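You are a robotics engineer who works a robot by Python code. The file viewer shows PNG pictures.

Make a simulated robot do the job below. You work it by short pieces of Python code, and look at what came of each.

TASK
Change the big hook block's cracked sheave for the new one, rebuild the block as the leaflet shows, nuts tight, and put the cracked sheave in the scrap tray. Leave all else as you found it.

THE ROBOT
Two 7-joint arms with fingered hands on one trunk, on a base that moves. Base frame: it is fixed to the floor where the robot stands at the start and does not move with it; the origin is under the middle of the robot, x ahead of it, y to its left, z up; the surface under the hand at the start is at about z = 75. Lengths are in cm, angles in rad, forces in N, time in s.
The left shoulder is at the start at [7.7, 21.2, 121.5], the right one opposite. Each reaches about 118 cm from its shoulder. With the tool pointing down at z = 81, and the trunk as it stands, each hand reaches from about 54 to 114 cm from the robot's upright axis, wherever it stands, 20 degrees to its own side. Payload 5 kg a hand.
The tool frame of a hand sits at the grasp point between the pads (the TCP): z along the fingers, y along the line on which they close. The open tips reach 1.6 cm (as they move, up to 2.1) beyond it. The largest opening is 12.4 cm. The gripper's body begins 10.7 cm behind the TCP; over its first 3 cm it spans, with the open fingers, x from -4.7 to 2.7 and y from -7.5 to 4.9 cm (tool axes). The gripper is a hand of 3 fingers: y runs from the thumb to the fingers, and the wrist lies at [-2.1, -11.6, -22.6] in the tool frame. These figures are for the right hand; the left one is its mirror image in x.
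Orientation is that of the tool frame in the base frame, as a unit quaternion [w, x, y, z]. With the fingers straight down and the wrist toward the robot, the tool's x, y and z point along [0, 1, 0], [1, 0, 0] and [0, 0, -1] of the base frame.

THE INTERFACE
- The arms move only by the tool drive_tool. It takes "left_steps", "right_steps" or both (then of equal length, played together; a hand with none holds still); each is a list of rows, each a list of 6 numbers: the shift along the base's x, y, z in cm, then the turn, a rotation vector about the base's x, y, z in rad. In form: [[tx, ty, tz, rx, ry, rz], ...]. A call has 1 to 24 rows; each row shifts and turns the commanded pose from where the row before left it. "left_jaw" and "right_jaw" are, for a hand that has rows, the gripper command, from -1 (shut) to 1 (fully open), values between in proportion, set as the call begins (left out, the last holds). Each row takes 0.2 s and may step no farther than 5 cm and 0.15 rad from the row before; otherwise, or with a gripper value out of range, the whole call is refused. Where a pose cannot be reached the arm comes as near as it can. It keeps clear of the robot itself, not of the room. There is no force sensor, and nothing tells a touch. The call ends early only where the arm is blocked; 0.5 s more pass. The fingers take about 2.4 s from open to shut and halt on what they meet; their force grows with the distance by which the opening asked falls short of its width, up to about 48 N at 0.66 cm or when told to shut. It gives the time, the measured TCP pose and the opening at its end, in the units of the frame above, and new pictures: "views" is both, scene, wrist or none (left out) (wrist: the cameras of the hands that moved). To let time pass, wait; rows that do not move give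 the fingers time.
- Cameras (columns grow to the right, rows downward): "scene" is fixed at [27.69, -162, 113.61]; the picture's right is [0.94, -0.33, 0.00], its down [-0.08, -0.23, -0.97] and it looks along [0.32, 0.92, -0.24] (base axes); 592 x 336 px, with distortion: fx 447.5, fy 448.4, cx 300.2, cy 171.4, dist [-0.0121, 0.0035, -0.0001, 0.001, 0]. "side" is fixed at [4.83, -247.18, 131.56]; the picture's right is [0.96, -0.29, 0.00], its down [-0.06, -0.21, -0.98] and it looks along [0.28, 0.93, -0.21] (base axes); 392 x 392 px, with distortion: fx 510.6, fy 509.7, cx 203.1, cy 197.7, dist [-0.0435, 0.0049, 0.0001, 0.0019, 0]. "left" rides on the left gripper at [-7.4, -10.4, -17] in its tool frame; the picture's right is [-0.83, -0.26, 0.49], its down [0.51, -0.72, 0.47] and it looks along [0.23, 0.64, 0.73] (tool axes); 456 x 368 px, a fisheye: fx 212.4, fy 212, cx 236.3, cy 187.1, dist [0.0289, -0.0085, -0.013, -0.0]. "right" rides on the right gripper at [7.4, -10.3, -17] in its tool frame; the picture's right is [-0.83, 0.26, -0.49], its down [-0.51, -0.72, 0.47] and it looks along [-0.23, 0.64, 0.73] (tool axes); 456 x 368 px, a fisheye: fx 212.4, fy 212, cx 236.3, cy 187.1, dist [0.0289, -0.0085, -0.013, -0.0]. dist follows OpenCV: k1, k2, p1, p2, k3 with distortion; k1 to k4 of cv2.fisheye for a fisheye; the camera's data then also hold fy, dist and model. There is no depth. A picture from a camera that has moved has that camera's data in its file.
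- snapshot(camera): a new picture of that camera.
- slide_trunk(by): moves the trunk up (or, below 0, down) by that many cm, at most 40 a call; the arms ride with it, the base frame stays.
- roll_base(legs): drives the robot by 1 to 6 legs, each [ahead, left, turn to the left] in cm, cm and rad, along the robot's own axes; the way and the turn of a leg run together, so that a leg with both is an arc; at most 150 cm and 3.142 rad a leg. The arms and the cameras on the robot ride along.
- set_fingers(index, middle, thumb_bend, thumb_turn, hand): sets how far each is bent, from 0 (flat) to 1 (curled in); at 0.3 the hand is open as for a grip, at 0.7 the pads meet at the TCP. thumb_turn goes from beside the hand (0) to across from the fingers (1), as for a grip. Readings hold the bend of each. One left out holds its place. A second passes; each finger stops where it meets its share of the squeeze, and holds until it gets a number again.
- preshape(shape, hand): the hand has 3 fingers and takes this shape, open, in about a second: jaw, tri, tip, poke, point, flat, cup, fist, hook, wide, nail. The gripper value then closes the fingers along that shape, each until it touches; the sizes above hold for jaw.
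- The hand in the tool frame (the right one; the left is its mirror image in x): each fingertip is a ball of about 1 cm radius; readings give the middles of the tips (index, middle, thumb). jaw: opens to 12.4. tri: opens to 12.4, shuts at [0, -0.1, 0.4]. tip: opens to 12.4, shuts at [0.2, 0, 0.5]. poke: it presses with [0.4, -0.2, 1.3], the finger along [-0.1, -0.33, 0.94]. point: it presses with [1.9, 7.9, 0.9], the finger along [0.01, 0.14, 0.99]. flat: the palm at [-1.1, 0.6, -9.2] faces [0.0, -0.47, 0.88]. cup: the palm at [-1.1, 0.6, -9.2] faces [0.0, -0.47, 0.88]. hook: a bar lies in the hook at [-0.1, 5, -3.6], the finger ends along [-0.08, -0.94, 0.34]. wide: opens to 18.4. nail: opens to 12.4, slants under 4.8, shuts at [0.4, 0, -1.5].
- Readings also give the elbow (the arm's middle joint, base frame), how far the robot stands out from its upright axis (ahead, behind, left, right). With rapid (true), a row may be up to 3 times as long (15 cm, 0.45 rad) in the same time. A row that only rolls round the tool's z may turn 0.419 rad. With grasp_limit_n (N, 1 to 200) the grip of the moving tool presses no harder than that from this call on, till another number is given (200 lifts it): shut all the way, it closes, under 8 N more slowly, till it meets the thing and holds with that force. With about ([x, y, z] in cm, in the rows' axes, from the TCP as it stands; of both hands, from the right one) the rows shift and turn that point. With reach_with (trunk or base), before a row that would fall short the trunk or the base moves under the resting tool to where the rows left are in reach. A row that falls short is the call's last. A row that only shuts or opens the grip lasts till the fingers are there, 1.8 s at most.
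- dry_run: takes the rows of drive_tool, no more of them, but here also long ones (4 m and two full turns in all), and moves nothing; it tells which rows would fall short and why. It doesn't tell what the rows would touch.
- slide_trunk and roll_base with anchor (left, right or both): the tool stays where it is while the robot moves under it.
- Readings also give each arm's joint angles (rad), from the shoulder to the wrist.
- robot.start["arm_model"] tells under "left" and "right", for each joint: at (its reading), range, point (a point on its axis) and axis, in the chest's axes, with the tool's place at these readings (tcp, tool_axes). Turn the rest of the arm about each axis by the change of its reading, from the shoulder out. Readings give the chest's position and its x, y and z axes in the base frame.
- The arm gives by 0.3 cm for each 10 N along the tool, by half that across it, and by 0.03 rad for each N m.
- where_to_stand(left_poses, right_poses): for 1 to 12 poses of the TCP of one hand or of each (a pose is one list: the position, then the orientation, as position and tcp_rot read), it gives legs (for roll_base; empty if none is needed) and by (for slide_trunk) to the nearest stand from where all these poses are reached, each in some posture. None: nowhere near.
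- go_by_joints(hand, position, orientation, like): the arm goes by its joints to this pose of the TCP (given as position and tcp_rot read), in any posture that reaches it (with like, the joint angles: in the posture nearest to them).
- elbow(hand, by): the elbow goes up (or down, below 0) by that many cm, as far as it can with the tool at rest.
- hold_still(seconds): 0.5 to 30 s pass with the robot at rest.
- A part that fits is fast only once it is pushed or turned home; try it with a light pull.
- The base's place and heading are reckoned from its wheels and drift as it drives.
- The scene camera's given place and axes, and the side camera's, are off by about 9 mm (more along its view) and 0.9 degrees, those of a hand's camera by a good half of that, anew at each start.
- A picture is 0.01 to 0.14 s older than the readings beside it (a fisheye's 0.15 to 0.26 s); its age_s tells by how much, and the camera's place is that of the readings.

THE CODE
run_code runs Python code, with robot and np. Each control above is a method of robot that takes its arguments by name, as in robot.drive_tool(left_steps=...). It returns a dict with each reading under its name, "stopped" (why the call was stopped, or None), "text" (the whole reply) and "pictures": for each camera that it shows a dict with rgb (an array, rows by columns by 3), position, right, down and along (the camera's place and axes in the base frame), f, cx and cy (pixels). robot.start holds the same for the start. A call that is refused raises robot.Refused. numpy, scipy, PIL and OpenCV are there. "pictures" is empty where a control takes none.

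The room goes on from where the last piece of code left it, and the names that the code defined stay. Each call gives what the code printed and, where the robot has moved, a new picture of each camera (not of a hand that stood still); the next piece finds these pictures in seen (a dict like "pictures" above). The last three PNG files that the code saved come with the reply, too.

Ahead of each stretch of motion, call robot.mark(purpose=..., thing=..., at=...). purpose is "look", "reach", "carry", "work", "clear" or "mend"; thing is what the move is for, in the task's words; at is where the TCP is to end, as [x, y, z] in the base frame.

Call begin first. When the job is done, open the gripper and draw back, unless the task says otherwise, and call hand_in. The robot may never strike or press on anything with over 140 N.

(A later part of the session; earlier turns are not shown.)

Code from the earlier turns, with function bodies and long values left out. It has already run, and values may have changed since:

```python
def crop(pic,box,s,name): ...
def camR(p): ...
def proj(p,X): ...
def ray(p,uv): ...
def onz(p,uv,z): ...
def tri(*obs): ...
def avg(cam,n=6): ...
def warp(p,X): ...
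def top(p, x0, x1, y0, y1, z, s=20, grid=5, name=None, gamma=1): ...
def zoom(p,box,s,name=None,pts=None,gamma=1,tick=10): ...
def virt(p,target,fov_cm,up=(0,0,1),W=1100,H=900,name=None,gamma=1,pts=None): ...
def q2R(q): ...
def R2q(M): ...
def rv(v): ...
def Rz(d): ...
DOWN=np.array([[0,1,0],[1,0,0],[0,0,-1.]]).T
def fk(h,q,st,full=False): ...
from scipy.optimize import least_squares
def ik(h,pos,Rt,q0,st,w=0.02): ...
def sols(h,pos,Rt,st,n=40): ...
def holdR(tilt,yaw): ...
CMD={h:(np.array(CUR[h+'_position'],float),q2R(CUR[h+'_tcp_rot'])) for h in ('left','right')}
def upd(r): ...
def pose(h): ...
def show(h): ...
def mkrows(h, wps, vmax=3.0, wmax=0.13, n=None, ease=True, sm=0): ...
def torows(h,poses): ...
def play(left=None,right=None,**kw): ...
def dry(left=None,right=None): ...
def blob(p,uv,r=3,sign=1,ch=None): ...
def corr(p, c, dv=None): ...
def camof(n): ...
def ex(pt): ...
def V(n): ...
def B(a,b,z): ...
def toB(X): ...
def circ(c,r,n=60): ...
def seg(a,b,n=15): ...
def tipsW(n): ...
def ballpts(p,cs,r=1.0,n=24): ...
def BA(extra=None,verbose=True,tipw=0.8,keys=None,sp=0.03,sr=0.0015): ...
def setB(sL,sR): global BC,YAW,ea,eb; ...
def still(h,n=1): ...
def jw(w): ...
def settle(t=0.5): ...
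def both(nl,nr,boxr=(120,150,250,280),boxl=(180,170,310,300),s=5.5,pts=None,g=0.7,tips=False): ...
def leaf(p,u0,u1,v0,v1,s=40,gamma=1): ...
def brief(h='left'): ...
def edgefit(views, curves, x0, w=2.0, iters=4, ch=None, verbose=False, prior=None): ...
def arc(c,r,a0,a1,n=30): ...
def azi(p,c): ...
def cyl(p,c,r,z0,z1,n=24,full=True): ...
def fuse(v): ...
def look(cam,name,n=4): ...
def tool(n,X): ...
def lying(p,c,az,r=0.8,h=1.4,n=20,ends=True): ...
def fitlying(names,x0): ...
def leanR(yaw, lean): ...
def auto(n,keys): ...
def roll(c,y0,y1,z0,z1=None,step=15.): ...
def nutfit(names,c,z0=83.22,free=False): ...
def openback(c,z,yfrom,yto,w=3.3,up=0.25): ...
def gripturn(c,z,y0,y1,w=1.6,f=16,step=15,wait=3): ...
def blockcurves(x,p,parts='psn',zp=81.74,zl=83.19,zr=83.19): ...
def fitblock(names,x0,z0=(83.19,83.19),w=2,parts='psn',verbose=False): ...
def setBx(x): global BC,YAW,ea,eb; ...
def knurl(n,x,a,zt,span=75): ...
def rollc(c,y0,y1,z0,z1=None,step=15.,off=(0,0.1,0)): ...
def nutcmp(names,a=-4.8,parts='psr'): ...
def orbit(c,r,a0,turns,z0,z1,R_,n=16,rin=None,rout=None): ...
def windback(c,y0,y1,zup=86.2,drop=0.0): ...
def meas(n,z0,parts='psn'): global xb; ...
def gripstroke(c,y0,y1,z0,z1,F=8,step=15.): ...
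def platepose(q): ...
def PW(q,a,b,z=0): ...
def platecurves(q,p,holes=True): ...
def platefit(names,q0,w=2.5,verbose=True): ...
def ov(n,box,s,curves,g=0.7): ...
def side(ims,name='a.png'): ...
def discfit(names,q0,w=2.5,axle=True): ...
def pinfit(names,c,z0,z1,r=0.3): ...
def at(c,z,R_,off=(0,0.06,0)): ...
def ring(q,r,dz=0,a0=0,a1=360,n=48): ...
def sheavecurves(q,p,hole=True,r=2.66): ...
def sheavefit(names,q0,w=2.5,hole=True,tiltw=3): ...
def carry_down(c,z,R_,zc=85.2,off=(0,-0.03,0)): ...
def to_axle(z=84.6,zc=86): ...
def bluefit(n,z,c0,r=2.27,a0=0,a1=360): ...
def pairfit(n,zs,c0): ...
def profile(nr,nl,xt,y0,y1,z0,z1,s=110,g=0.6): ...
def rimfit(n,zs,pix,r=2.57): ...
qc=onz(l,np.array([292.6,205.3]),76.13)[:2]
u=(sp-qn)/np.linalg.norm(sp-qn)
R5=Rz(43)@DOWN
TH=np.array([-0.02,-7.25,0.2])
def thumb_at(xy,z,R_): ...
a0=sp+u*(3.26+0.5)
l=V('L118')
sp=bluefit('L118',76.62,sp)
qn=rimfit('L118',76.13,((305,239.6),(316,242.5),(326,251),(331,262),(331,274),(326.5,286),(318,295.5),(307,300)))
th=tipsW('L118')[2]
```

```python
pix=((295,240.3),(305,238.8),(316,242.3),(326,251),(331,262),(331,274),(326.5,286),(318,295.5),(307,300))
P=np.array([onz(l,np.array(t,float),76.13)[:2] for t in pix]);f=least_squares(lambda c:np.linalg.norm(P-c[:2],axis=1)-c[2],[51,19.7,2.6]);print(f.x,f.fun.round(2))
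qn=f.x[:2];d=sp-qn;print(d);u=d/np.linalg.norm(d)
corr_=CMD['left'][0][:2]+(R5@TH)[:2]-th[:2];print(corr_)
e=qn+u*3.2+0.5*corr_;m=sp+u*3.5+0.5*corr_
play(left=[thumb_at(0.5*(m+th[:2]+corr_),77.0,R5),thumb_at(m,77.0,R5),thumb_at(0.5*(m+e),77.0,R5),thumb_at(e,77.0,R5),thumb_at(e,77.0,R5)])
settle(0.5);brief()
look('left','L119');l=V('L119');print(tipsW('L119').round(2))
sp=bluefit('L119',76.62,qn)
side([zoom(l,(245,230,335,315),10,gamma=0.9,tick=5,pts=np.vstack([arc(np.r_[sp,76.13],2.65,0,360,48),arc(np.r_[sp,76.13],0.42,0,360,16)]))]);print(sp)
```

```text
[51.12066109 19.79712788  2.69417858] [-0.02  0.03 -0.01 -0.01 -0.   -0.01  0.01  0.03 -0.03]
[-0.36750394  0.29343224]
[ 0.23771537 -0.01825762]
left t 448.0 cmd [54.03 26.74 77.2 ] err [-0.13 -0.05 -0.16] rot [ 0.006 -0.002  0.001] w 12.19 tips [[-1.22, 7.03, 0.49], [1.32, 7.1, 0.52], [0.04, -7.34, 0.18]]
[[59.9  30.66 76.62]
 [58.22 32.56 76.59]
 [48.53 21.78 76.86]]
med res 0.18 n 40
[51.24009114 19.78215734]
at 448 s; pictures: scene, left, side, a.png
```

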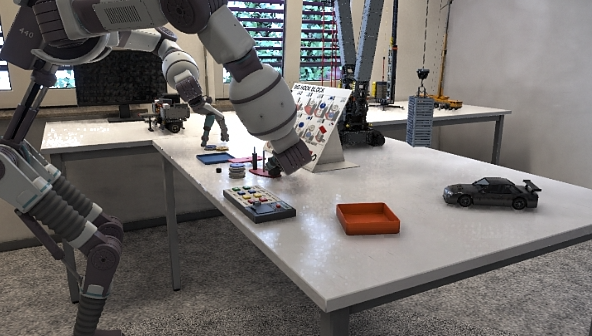

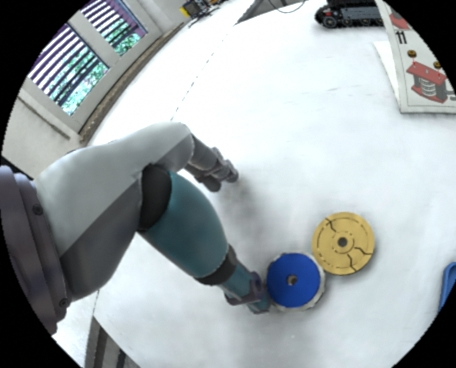

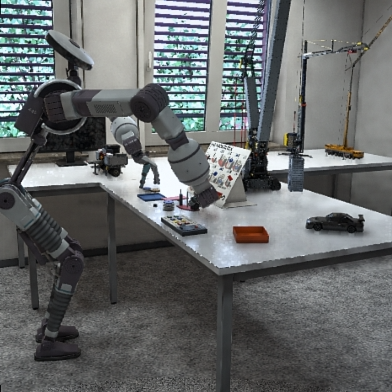

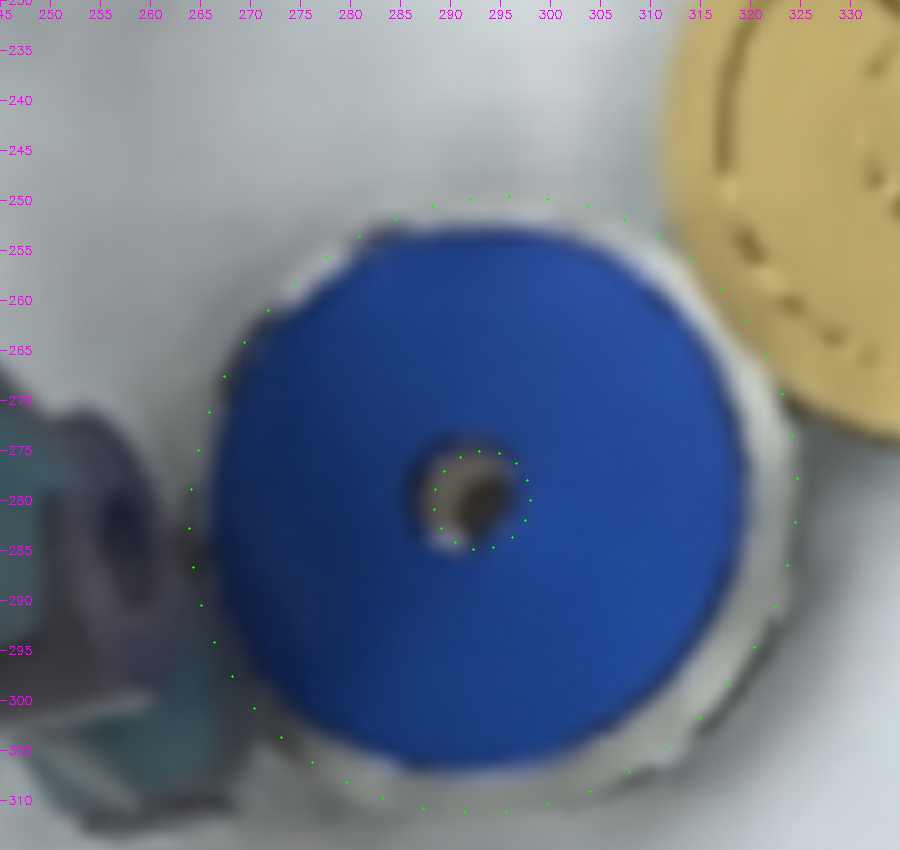

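```python
NEW=np.array([51.22,19.76])
robot.mark(purpose='reach',thing='new sheave with the spacer',at=[53.5,22,75.8])
p=CMD['left'][0]
play(left=[(p+[-0.15,0.1,0.4],R5),(p+[-0.2,0,1.5],R5),(p+[-0.2,-1.2,2.7],R5),(p+[-0.2,-2.8,3.1],R5),(p+[-0.2,-3.6,3.1],R5)])
r=upd(robot.set_fingers(index=0.76,middle=0.76,hand='left'))
settle(0.5);show('left')
look('left','L120');look('right','R120');l=V('L120')
side([zoom(l,(170,170,320,320),5.5,gamma=0.8,pts=ballpts(l,tipsW('L120'))),zoom(V('R120'),(60,165,135,240),11,gamma=0.7)])
```

```text
left t 451.1 pos [53.89 23.25 80.2 ] err [ 0.06  0.11 -0.1 ] rot err [ 0.006 -0.002  0.001] w 9.55 tips [[-1.16, 3.8, 0.93], [1.75, 3.71, 0.37], [0.04, -7.34, 0.18]] bend [0.49, 0.53, 0.33, 0.97] elbow [39.01, 57.37, 119.69] q [2.059, 0.925, -2.096, 2.375, 0.679, -1.663, 2.344]
at 451 s; pictures: scene, left, side, a.png
```

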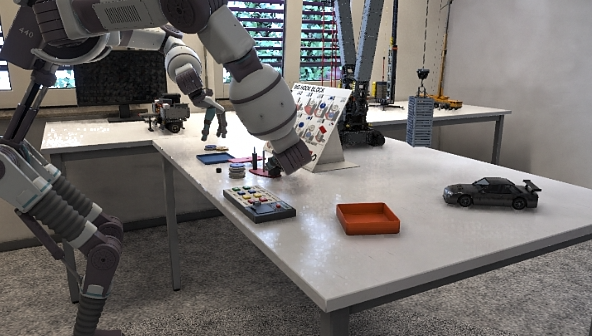

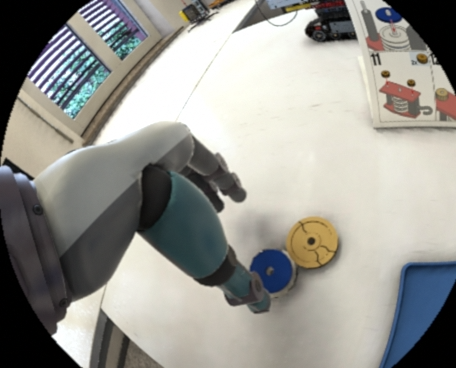

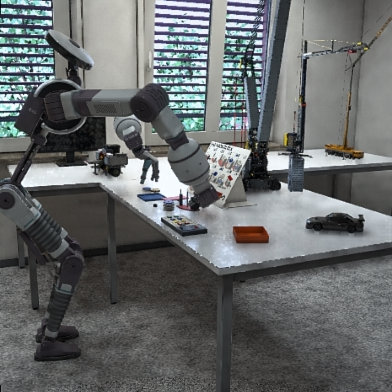

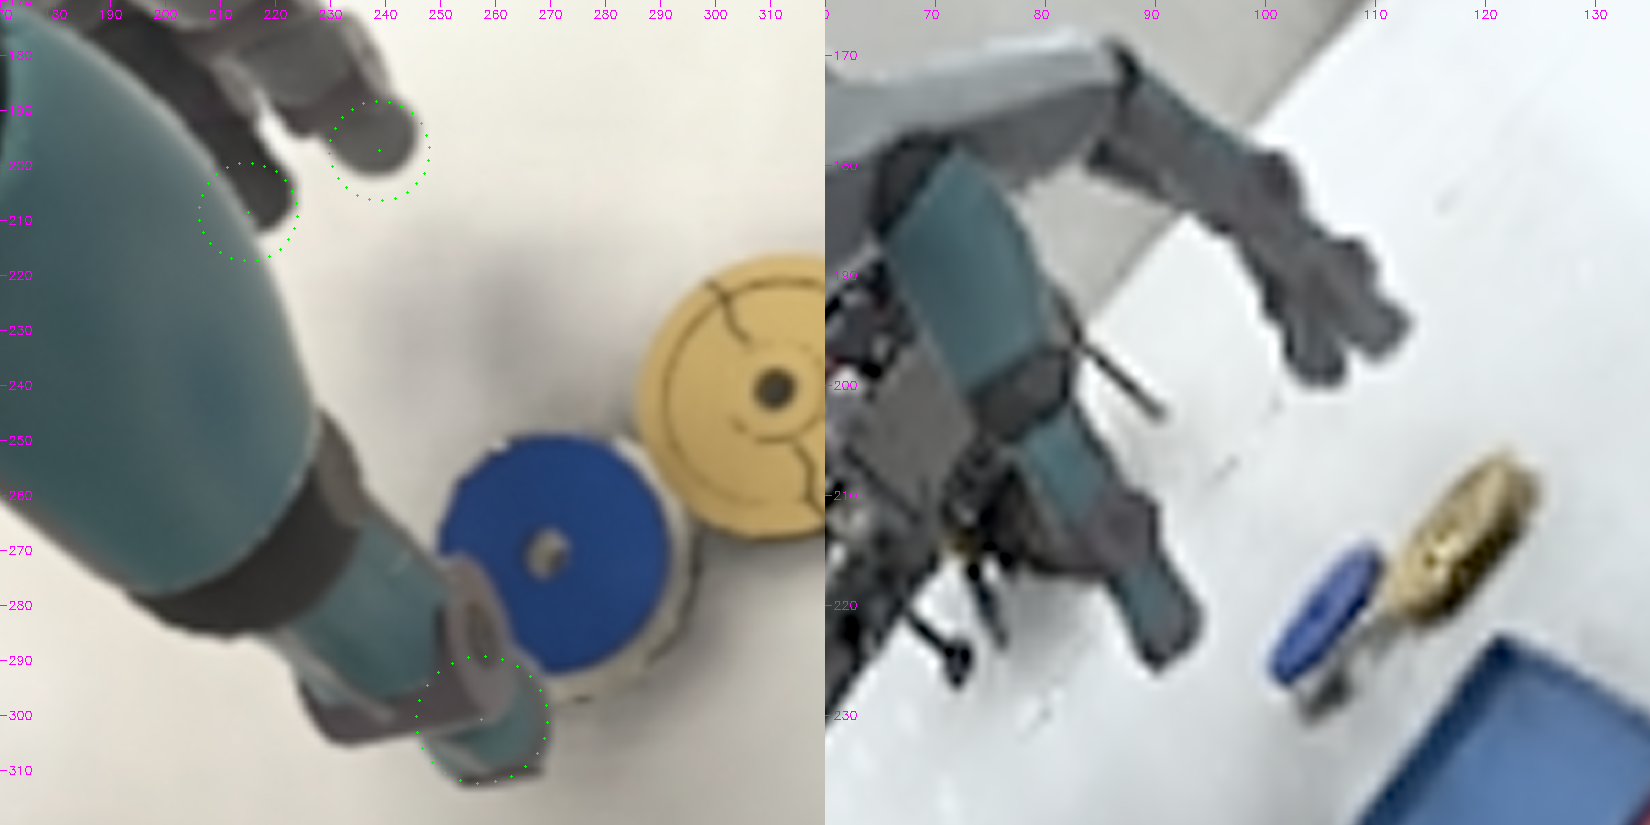

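```python
settle(1.5);show('left')
look('left','L121');look('right','R121');l=V('L121')
side([zoom(l,(170,170,320,320),5.5,gamma=0.8,pts=ballpts(l,tipsW('L121'))),zoom(V('R121'),(60,165,135,240),11,gamma=0.7)])
```

```text
left t 452.6 pos [53.89 23.25 80.2 ] err [ 0.06  0.11 -0.1 ] rot err [ 0.006 -0.002  0.001] w 6.21 tips [[-0.93, 0.4, 0.25], [1.52, 1.14, -0.21], [-0.02, -7.21, 0.19]] bend [0.72, 0.71, 0.33, 0.97] elbow [39.01, 57.37, 119.69] q [2.059, 0.925, -2.096, 2.375, 0.679, -1.663, 2.344]
at 453 s; pictures: scene, left, side, a.png
```

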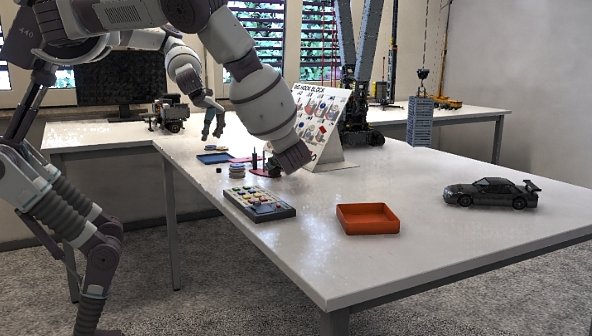

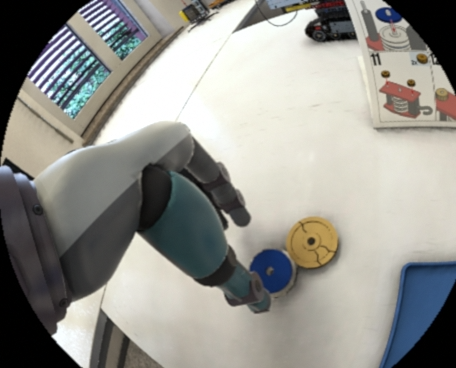

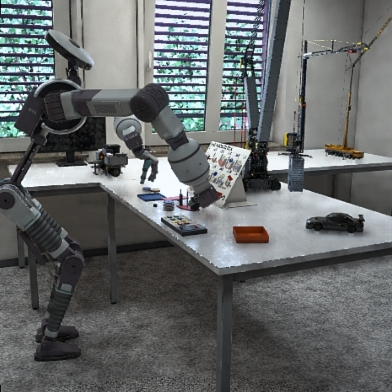

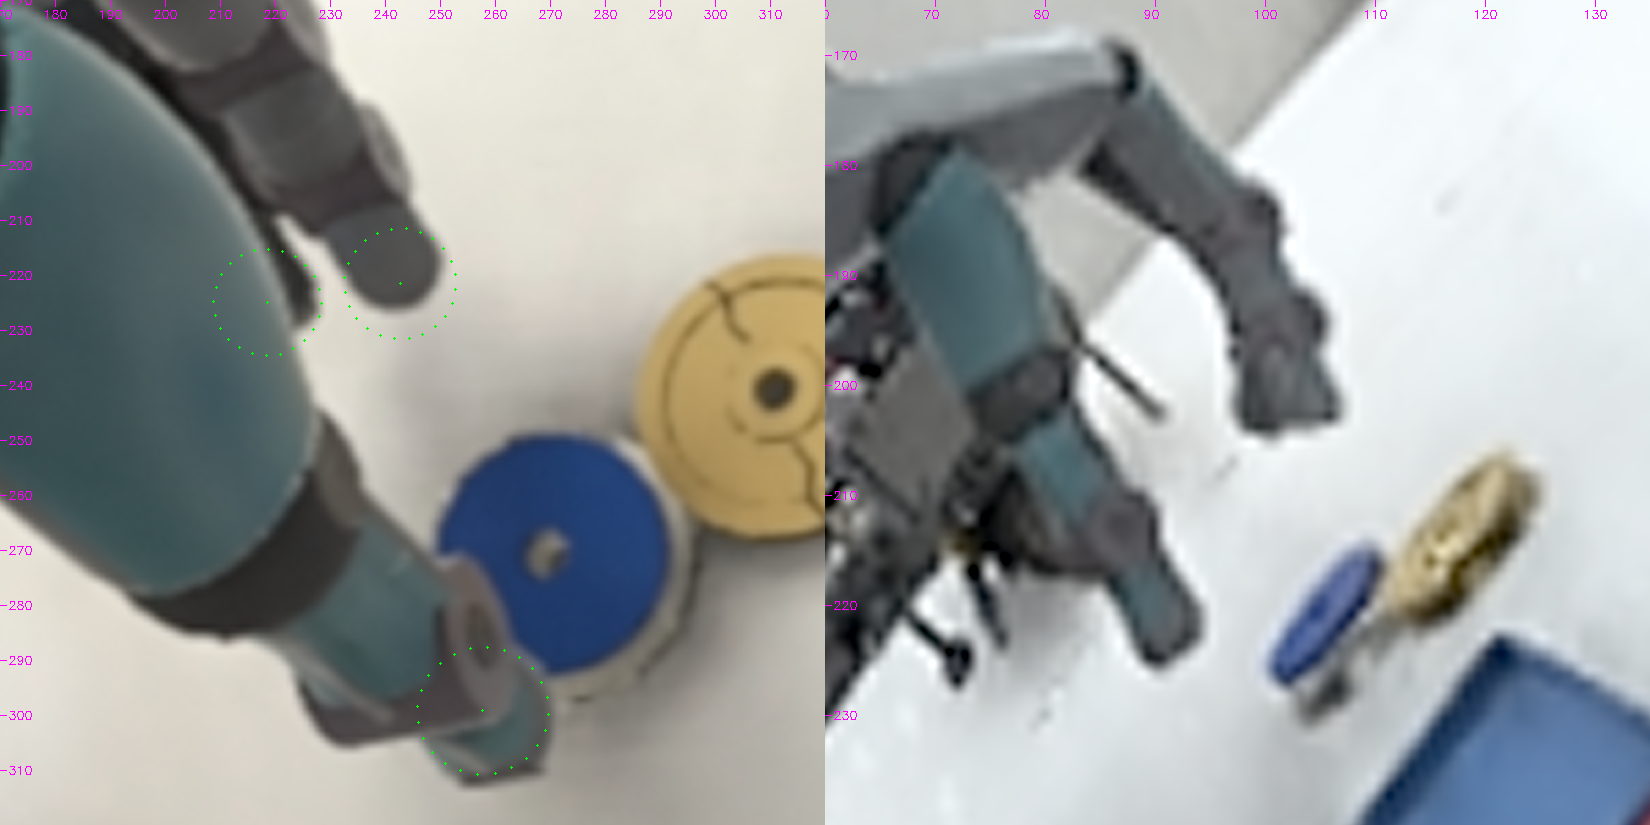

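```python
settle(0.7);show('left')
look('left','L122');look('right','R122');l=V('L122')
side([zoom(l,(170,170,320,320),5.5,gamma=0.8,pts=ballpts(l,tipsW('L122'))),zoom(V('R122'),(60,165,135,240),11,gamma=0.7)])
print(r['text'])
```

```text
left t 453.3 pos [53.89 23.25 80.2 ] err [ 0.06  0.11 -0.1 ] rot err [ 0.006 -0.002  0.001] w 5.58 tips [[-0.95, -0.31, -0.28], [1.4, 0.25, -0.59], [0.06, -7.34, 0.2]] bend [0.74, 0.74, 0.33, 0.97] elbow [39.01, 57.37, 119.69] q [2.059, 0.925, -2.096, 2.375, 0.679, -1.663, 2.344]
t: 450.6
left_position: [53.89, 23.25, 80.2]
left_tcp_rot: [0.0, 0.398, 0.917, 0.003]
left_grip_width: 10.66
left_shape: fingers
left_bend: [0.42, 0.45, 0.33, 0.97]
left_fingertips: [[-1.18, 4.86, 0.84], [1.66, 4.87, 0.5], [0.04, -7.34, 0.18]]
left_joint angles: [2.059, 0.925, -2.096, 2.375, 0.679, -1.663, 2.344]
left_elbow: [39.01, 57.37, 119.69]
right_position: [64.66, -29.2, 78.64]
right_tcp_rot: [-0.439, 0.458, 0.719, 0.283]
right_grip_width: 2.05
right_shape: jaw
right_bend: [0.64, 0.63, 0.61, 1.0]
right_fingertips: [[0.5, 1.99, 0.36], [-1.75, 1.98, 0.47], [-0.14, -2.4, 0.27]]
right_joint angles: [-0.876, 2.269, 0.346, 1.485, 0.707, 0.969, 1.813]
right_elbow: [39.5, -57.0, 124.44]
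trunk travel left (down, up): [-41.0, 15.4]
robot x, y, heading: [0.13, 0.43, -0.001]
stands out: [73.9, 26.7, 66.4, 65.9]
chest position: [5.91, 0.0, 122.65]
chest axes: [[0.8756, 0.0, -0.483], [0.0, 1.0, 0.0], [0.483, 0.0, 0.8756]]
at 453 s; pictures: scene, left, side, a.png
```

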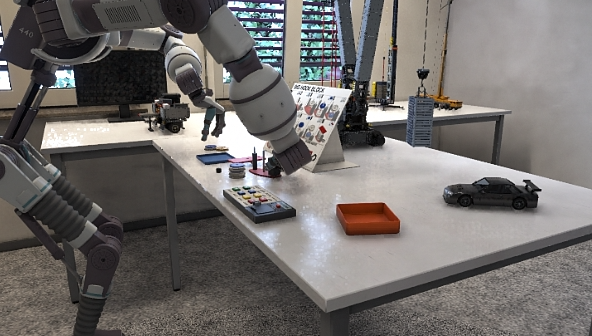

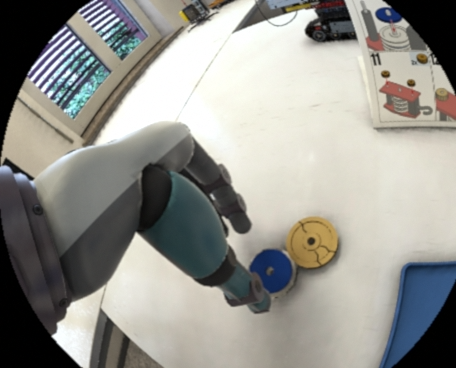

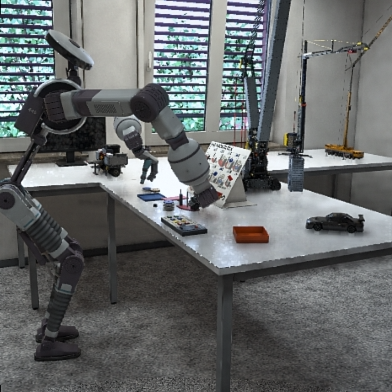

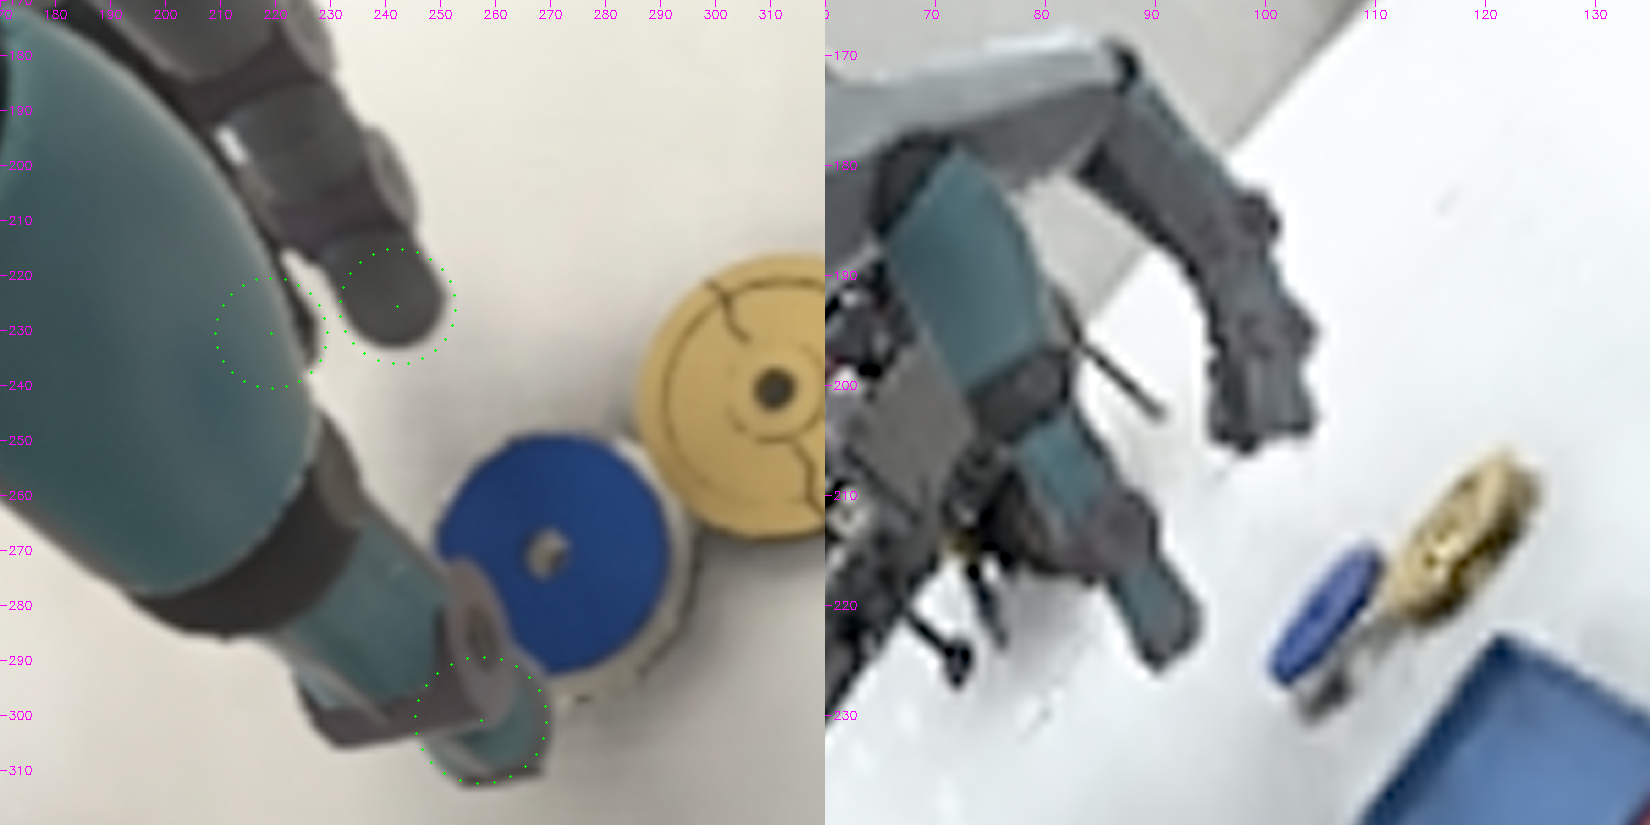

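```python
upd(robot.preshape(shape='nail',hand='left'))
play(left=still('left',8),left_jaw=jw(1.0),grasp_limit_n=200);brief()
r=upd(robot.set_fingers(index=0.33,middle=0.33,hand='left'));brief()
settle(1.0);show('left')
look('left','L123');look('right','R123');l=V('L123')
side([zoom(l,(170,150,320,300),5.5,gamma=0.8,pts=ballpts(l,tipsW('L123'))),zoom(V('R123'),(60,160,135,235),11,gamma=0.7)])
```

```text
left t 458.1 cmd [53.83 23.14 80.3 ] err [ 0.06  0.11 -0.11] rot [ 0.006 -0.002  0.001] w 0.91 tips [[-0.64, 1.46, -1.56], [1.3, -0.41, -5.69], [-0.29, -1.57, -1.73]]
left t 459.4 cmd [53.83 23.14 80.3 ] err [ 0.06  0.11 -0.11] rot [ 0.006 -0.002  0.001] w 4.31 tips [[-0.78, 3.88, 0.31], [1.49, 3.04, -1.18], [-0.17, -1.47, -1.57]]
left t 460.4 pos [53.89 23.25 80.19] err [ 0.06  0.11 -0.11] rot err [ 0.006 -0.002  0.001] w 7.05 tips [[-0.85, 6.75, 0.52], [1.57, 6.43, 0.4], [-0.27, -1.52, -1.63]] bend [0.33, 0.36, 0.99, 1.0] elbow [39.01, 57.37, 119.69] q [2.059, 0.925, -2.096, 2.375, 0.679, -1.663, 2.344]
at 460 s; pictures: scene, left, side, a.png
```

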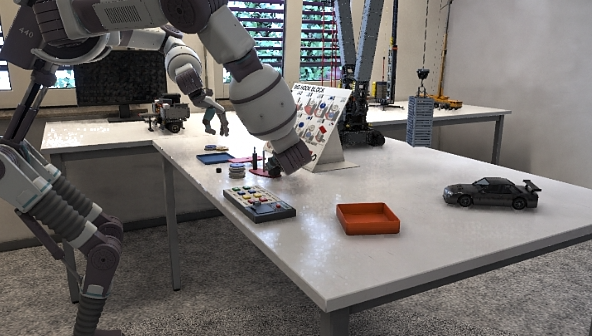

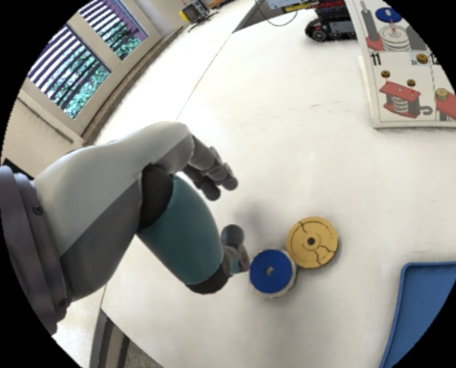

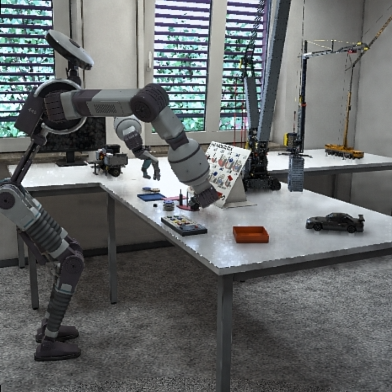

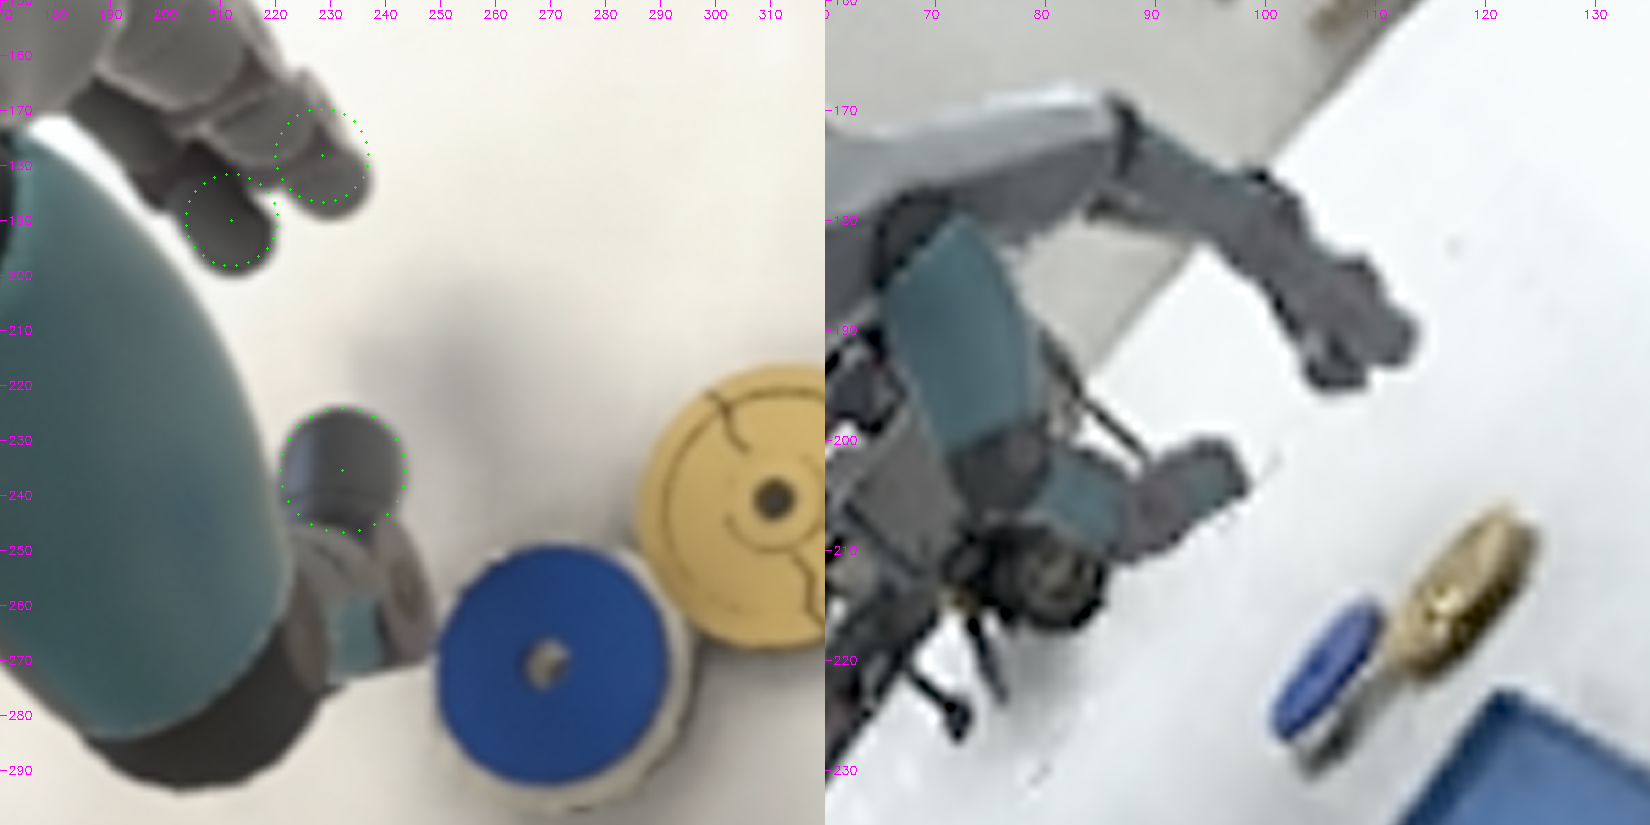

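```python
def gripframe(T,I,M,yaw,hT=1.05,hF=0.93,rT=3.6,rF=3.45):
    T,I,M=map(np.array,(T,I,M))
    def f(x):
        R_=Rz(yaw)@DOWN@rv([x[0],x[1],0]);P=[R_@t for t in(T,I,M)]
        return [P[0][2]+x[2]-hT,P[1][2]+x[2]-hF,P[2][2]+x[2]-hF]+[np.linalg.norm(p[:2]+x[3:5])-r for p,r in zip(P,(rT,rF,rF))]
    s=least_squares(f,[0,0,0,0,0]);x=s.x
    return Rz(yaw)@DOWN@rv([x[0],x[1],0]),np.array([x[3],x[4],x[2]]),s.fun.round(2),np.degrees(x[:2]).round(1)   # TCP = (centre, table z) + offset
T_=[-0.25,-1.52,-1.62]
for yf in(4.8,5.0,5.2):
    print(gripframe(T_,[-1.15,yf,0.83],[1.65,yf,0.5],50)[1:])
RG,OG,_,_=gripframe(T_,[-1.15,4.95,0.83],[1.65,4.95,0.5],50)
sp=bluefit('L123',76.62,NEW);print(sp);NEW=0.5*(NEW+sp)
ug=np.array([np.cos(np.radians(50)),np.sin(np.radians(50)),0])
G=np.r_[NEW,75.13]+OG;print(G)
seq=mkrows('left',[(G-0.7*ug+[0,0,2.6],RG)],vmax=1.5,wmax=0.08)+[(G-0.6*ug+[0,0,1.9],RG),(G-0.55*ug+[0,0,1.0],RG),(G-0.5*ug+[0,0,0.45],RG)]
dry(left=seq+[(G,RG),(G+[4.3,-3,1.5],RG)])
for s_ in seq: print([ (s_[0]+s_[1]@np.array(t)).round(1).tolist() for t in(T_,[-0.87,6.75,0.5],[-0.25,-4.2,-2.65])])
```

```text
(array([-0.87913517, -1.36408918,  0.00279295]), array([-0.,  0.,  0., -0., -0., -0.]), array([-19.2,  -6.5]))
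(array([-0.97561093, -1.45189749, -0.01472484]), array([ 0.  , -0.  , -0.  ,  0.11,  0.05,  0.07]), array([-18.7,  -6.5]))
(array([-1.06834636, -1.54309189, -0.03109638]), array([ 0.  , -0.  , -0.  ,  0.23,  0.11,  0.14]), array([-18.1,  -6.5]))
med res 0.21 n 40
[51.25167809 19.73832134]
[50.28392426 18.31958868 75.11954331]
every row is in reach
left fingertips at the last pose, as now bent (base frame): [[59.2, 19.8, 78.4], [57.3, 21.1, 78.1], [53.3, 13.6, 77.7]]
[[52.5, 21.4, 81.7], [59.0, 26.7, 79.8], [50.6, 19.6, 82.6]]
[[51.6, 20.3, 81.0], [58.1, 25.7, 79.7], [49.7, 18.3, 81.8]]
[[50.7, 19.1, 80.4], [57.1, 24.8, 79.7], [48.8, 17.1, 80.9]]
[[49.9, 17.9, 79.7], [56.1, 23.7, 79.6], [47.9, 15.8, 80.1]]
[[49.0, 16.7, 79.0], [55.1, 22.7, 79.5], [47.1, 14.6, 79.2]]
[[48.6, 16.2, 78.8], [54.6, 22.3, 79.5], [46.8, 14.1, 78.9]]
[[48.7, 16.3, 78.1], [54.7, 22.4, 78.8], [46.8, 14.1, 78.2]]
[[48.7, 16.3, 77.2], [54.7, 22.4, 77.9], [46.8, 14.2, 77.3]]
[[48.8, 16.4, 76.6], [54.8, 22.4, 77.4], [46.9, 14.2, 76.7]]
at 460 s; pictures: scene, side
```

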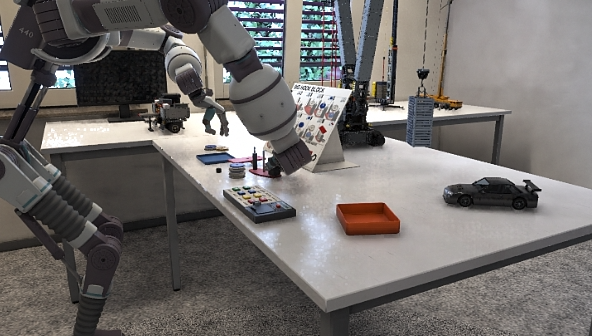

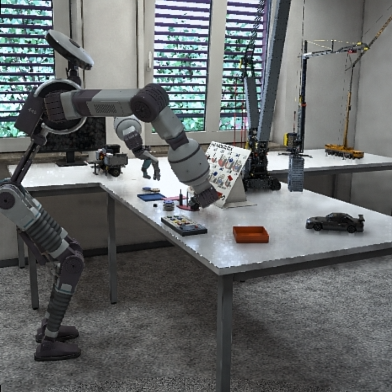

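```python
RG,OG,_,_=gripframe(T_,[-1.15,4.8,0.8],[1.65,4.8,0.52],50)
G=np.r_[NEW,75.13]+OG
seq=mkrows('left',[(G-0.7*ug+[0,0,2.8],RG)],vmax=1.5,wmax=0.08)+[(G-0.65*ug+[0,0,1.9],RG),(G-0.55*ug+[0,0,1.0],RG),(G-0.45*ug+[0,0,0.4],RG),(G-0.3*ug+[0,0,0.08],RG)]
play(left=seq);settle(0.5);show('left')
look('left','L124');look('right','R124');l=V('L124');print(tipsW('L124').round(2))
side([zoom(l,(180,150,300,280),6.5,gamma=0.8,pts=ballpts(l,tipsW('L124'))),zoom(V('R124'),(75,195,135,255),13,gamma=0.7)])
```

```text
left t 463.2 pos [50.16 18.22 75.1 ] err [-0.01  0.07 -0.11] rot err [ 0.001  0.002 -0.004] w 7.11 tips [[-0.9, 6.68, 0.45], [1.57, 6.74, 0.56], [-0.27, -1.52, -1.63]] bend [0.33, 0.33, 1.0, 1.0] elbow [51.07, 40.56, 116.43] q [2.028, 0.464, -2.389, 2.347, 0.642, -2.007, 3.011]
[[54.93 22.62 77.02]
 [53.15 24.3  76.71]
 [48.97 16.64 76.24]]
at 463 s; pictures: scene, left, side, a.png
```

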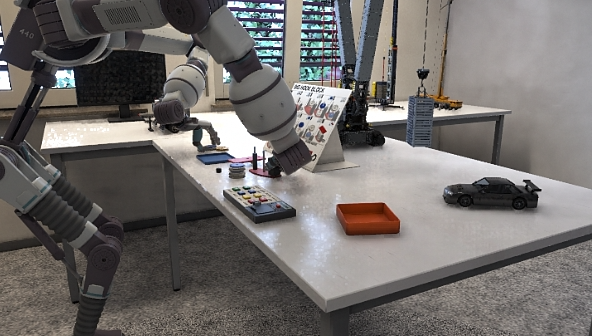

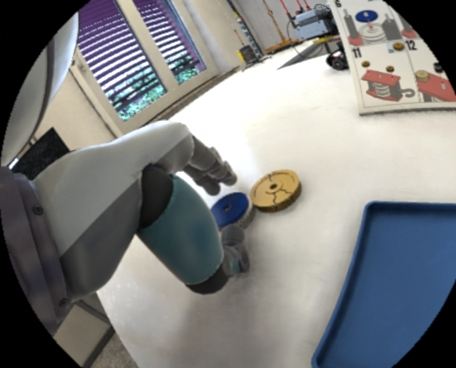

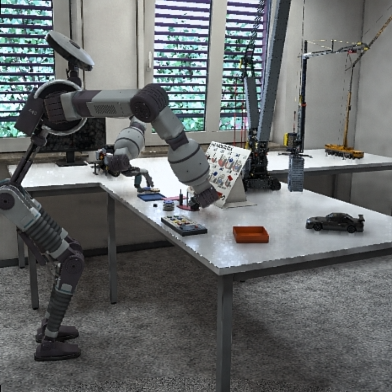

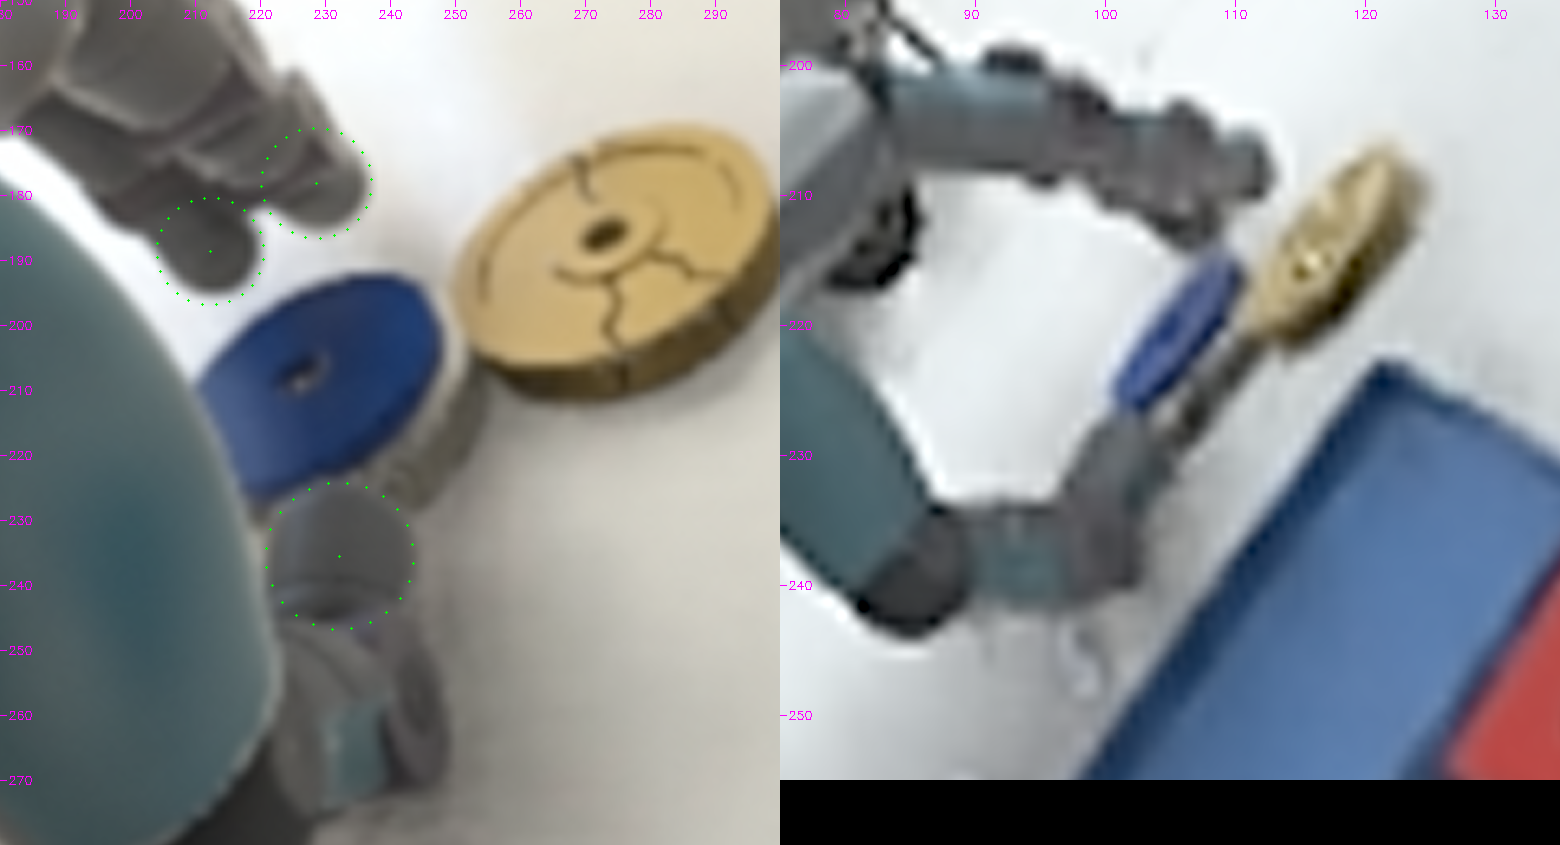

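```python
Gc=G-0.12*ug+[0,0,-0.06]
play(left=[(Gc,RG)]*2,grasp_limit_n=5);brief()
r=upd(robot.set_fingers(index=0.48,middle=0.51,hand='left'));brief()
settle(0.8);show('left')
look('left','L125');look('right','R125');l=V('L125');print(tipsW('L125').round(2))
side([zoom(l,(180,150,300,280),6.5,gamma=0.8,pts=ballpts(l,tipsW('L125'))),zoom(V('R125'),(75,195,135,255),13,gamma=0.7)])
```

```text
left t 463.8 cmd [50.29 18.29 75.07] err [-0.1  -0.01 -0.03] rot [-0.002  0.005 -0.002] w 7.11 tips [[-0.9, 6.68, 0.45], [1.57, 6.74, 0.56], [-0.21, -1.62, -1.72]]
left t 465.1 cmd [50.29 18.29 75.07] err [-0.09 -0.01 -0.03] rot [-0.001  0.003 -0.004] w 6.37 tips [[-0.89, 5.83, 0.65], [1.59, 5.41, 0.48], [-0.21, -1.62, -1.72]]
left t 465.9 pos [50.24 18.44 75.23] err [-0.05  0.15  0.16] rot err [ 0.003  0.001 -0.004] w 5.63 tips [[-0.82, 5.22, 0.6], [1.62, 4.97, 0.47], [-0.31, -1.59, -1.77]] bend [0.42, 0.44, 1.0, 1.0] elbow [51.29, 40.39, 116.49] q [2.03, 0.466, -2.389, 2.344, 0.641, -2.004, 3.005]
[[54.2  21.74 76.41]
 [52.18 23.13 76.22]
 [49.07 16.65 76.35]]
at 466 s; pictures: scene, left, side, a.png
```

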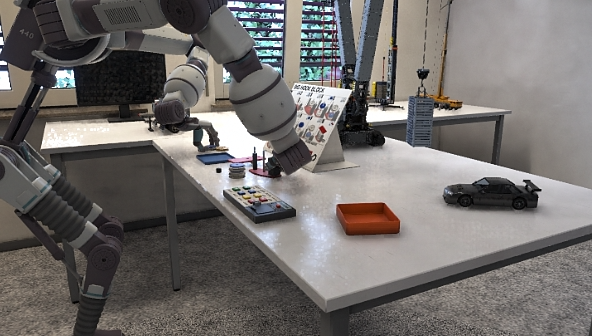

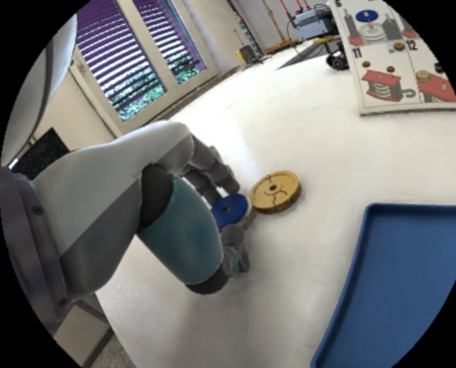

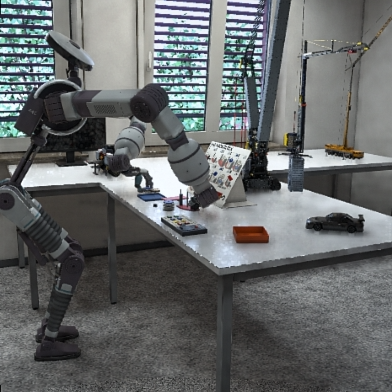

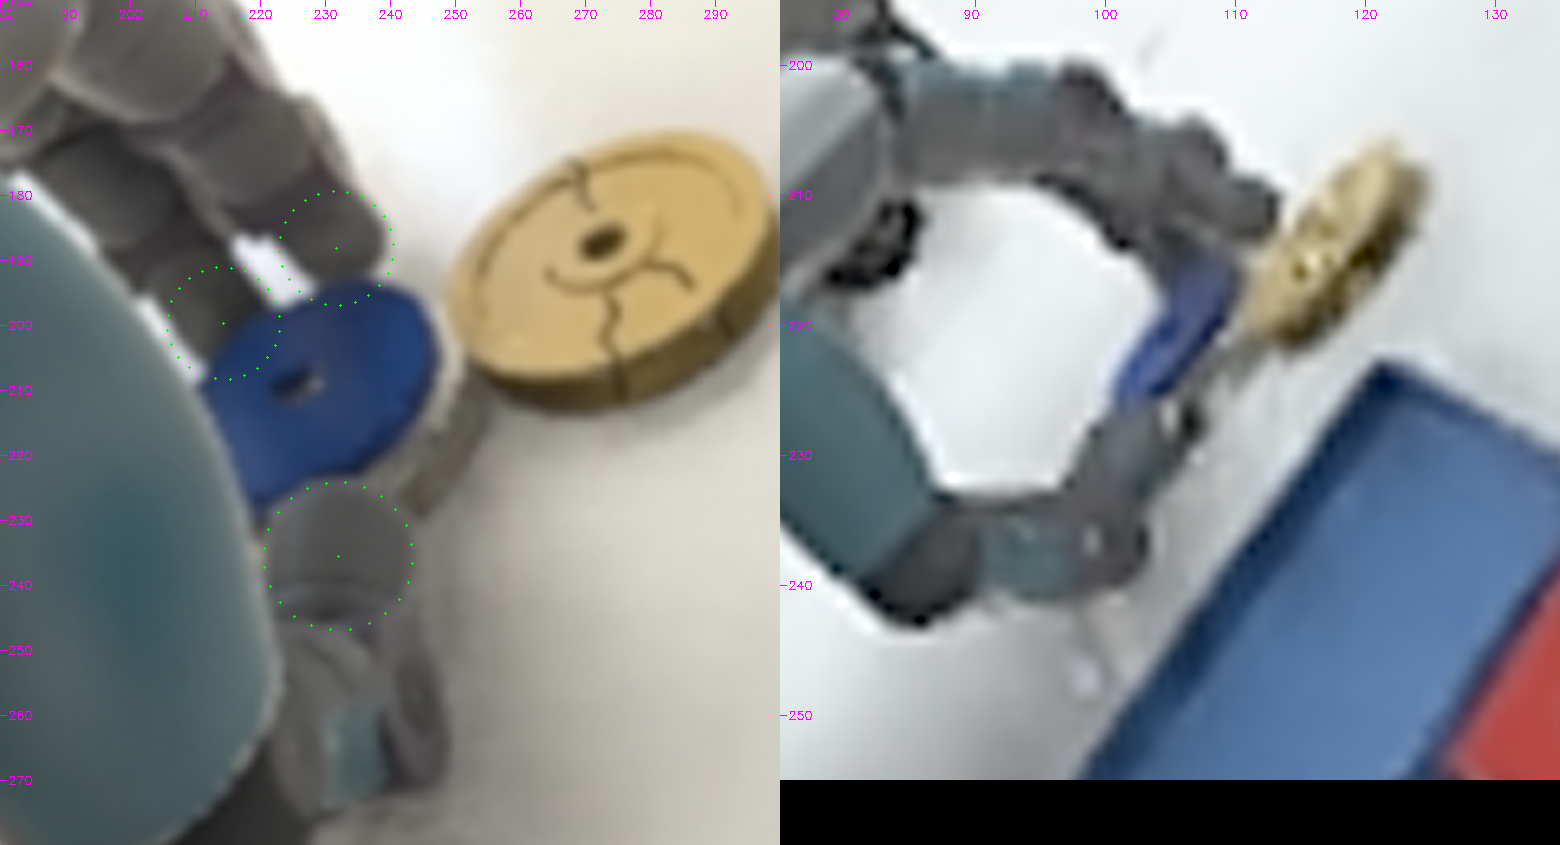

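```python
settle(0.8);show('left')
look('left','L126');look('right','R126');l=V('L126');print(tipsW('L126').round(2))
side([zoom(V('L125'),(195,165,275,245),9,gamma=0.8),zoom(l,(195,165,275,245),9,gamma=0.8)])
```

```text
left t 466.7 pos [50.24 18.44 75.23] err [-0.05  0.15  0.16] rot err [ 0.003  0.001 -0.004] w 5.47 tips [[-0.74, 4.96, 0.55], [1.62, 4.97, 0.47], [-0.31, -1.59, -1.77]] bend [0.43, 0.44, 1.0, 1.0] elbow [51.29, 40.39, 116.49] q [2.03, 0.466, -2.389, 2.344, 0.641, -2.004, 3.005]
[[53.97 21.6  76.36]
 [52.18 23.14 76.22]
 [49.07 16.65 76.35]]
at 467 s; pictures: scene, side, a.png
```

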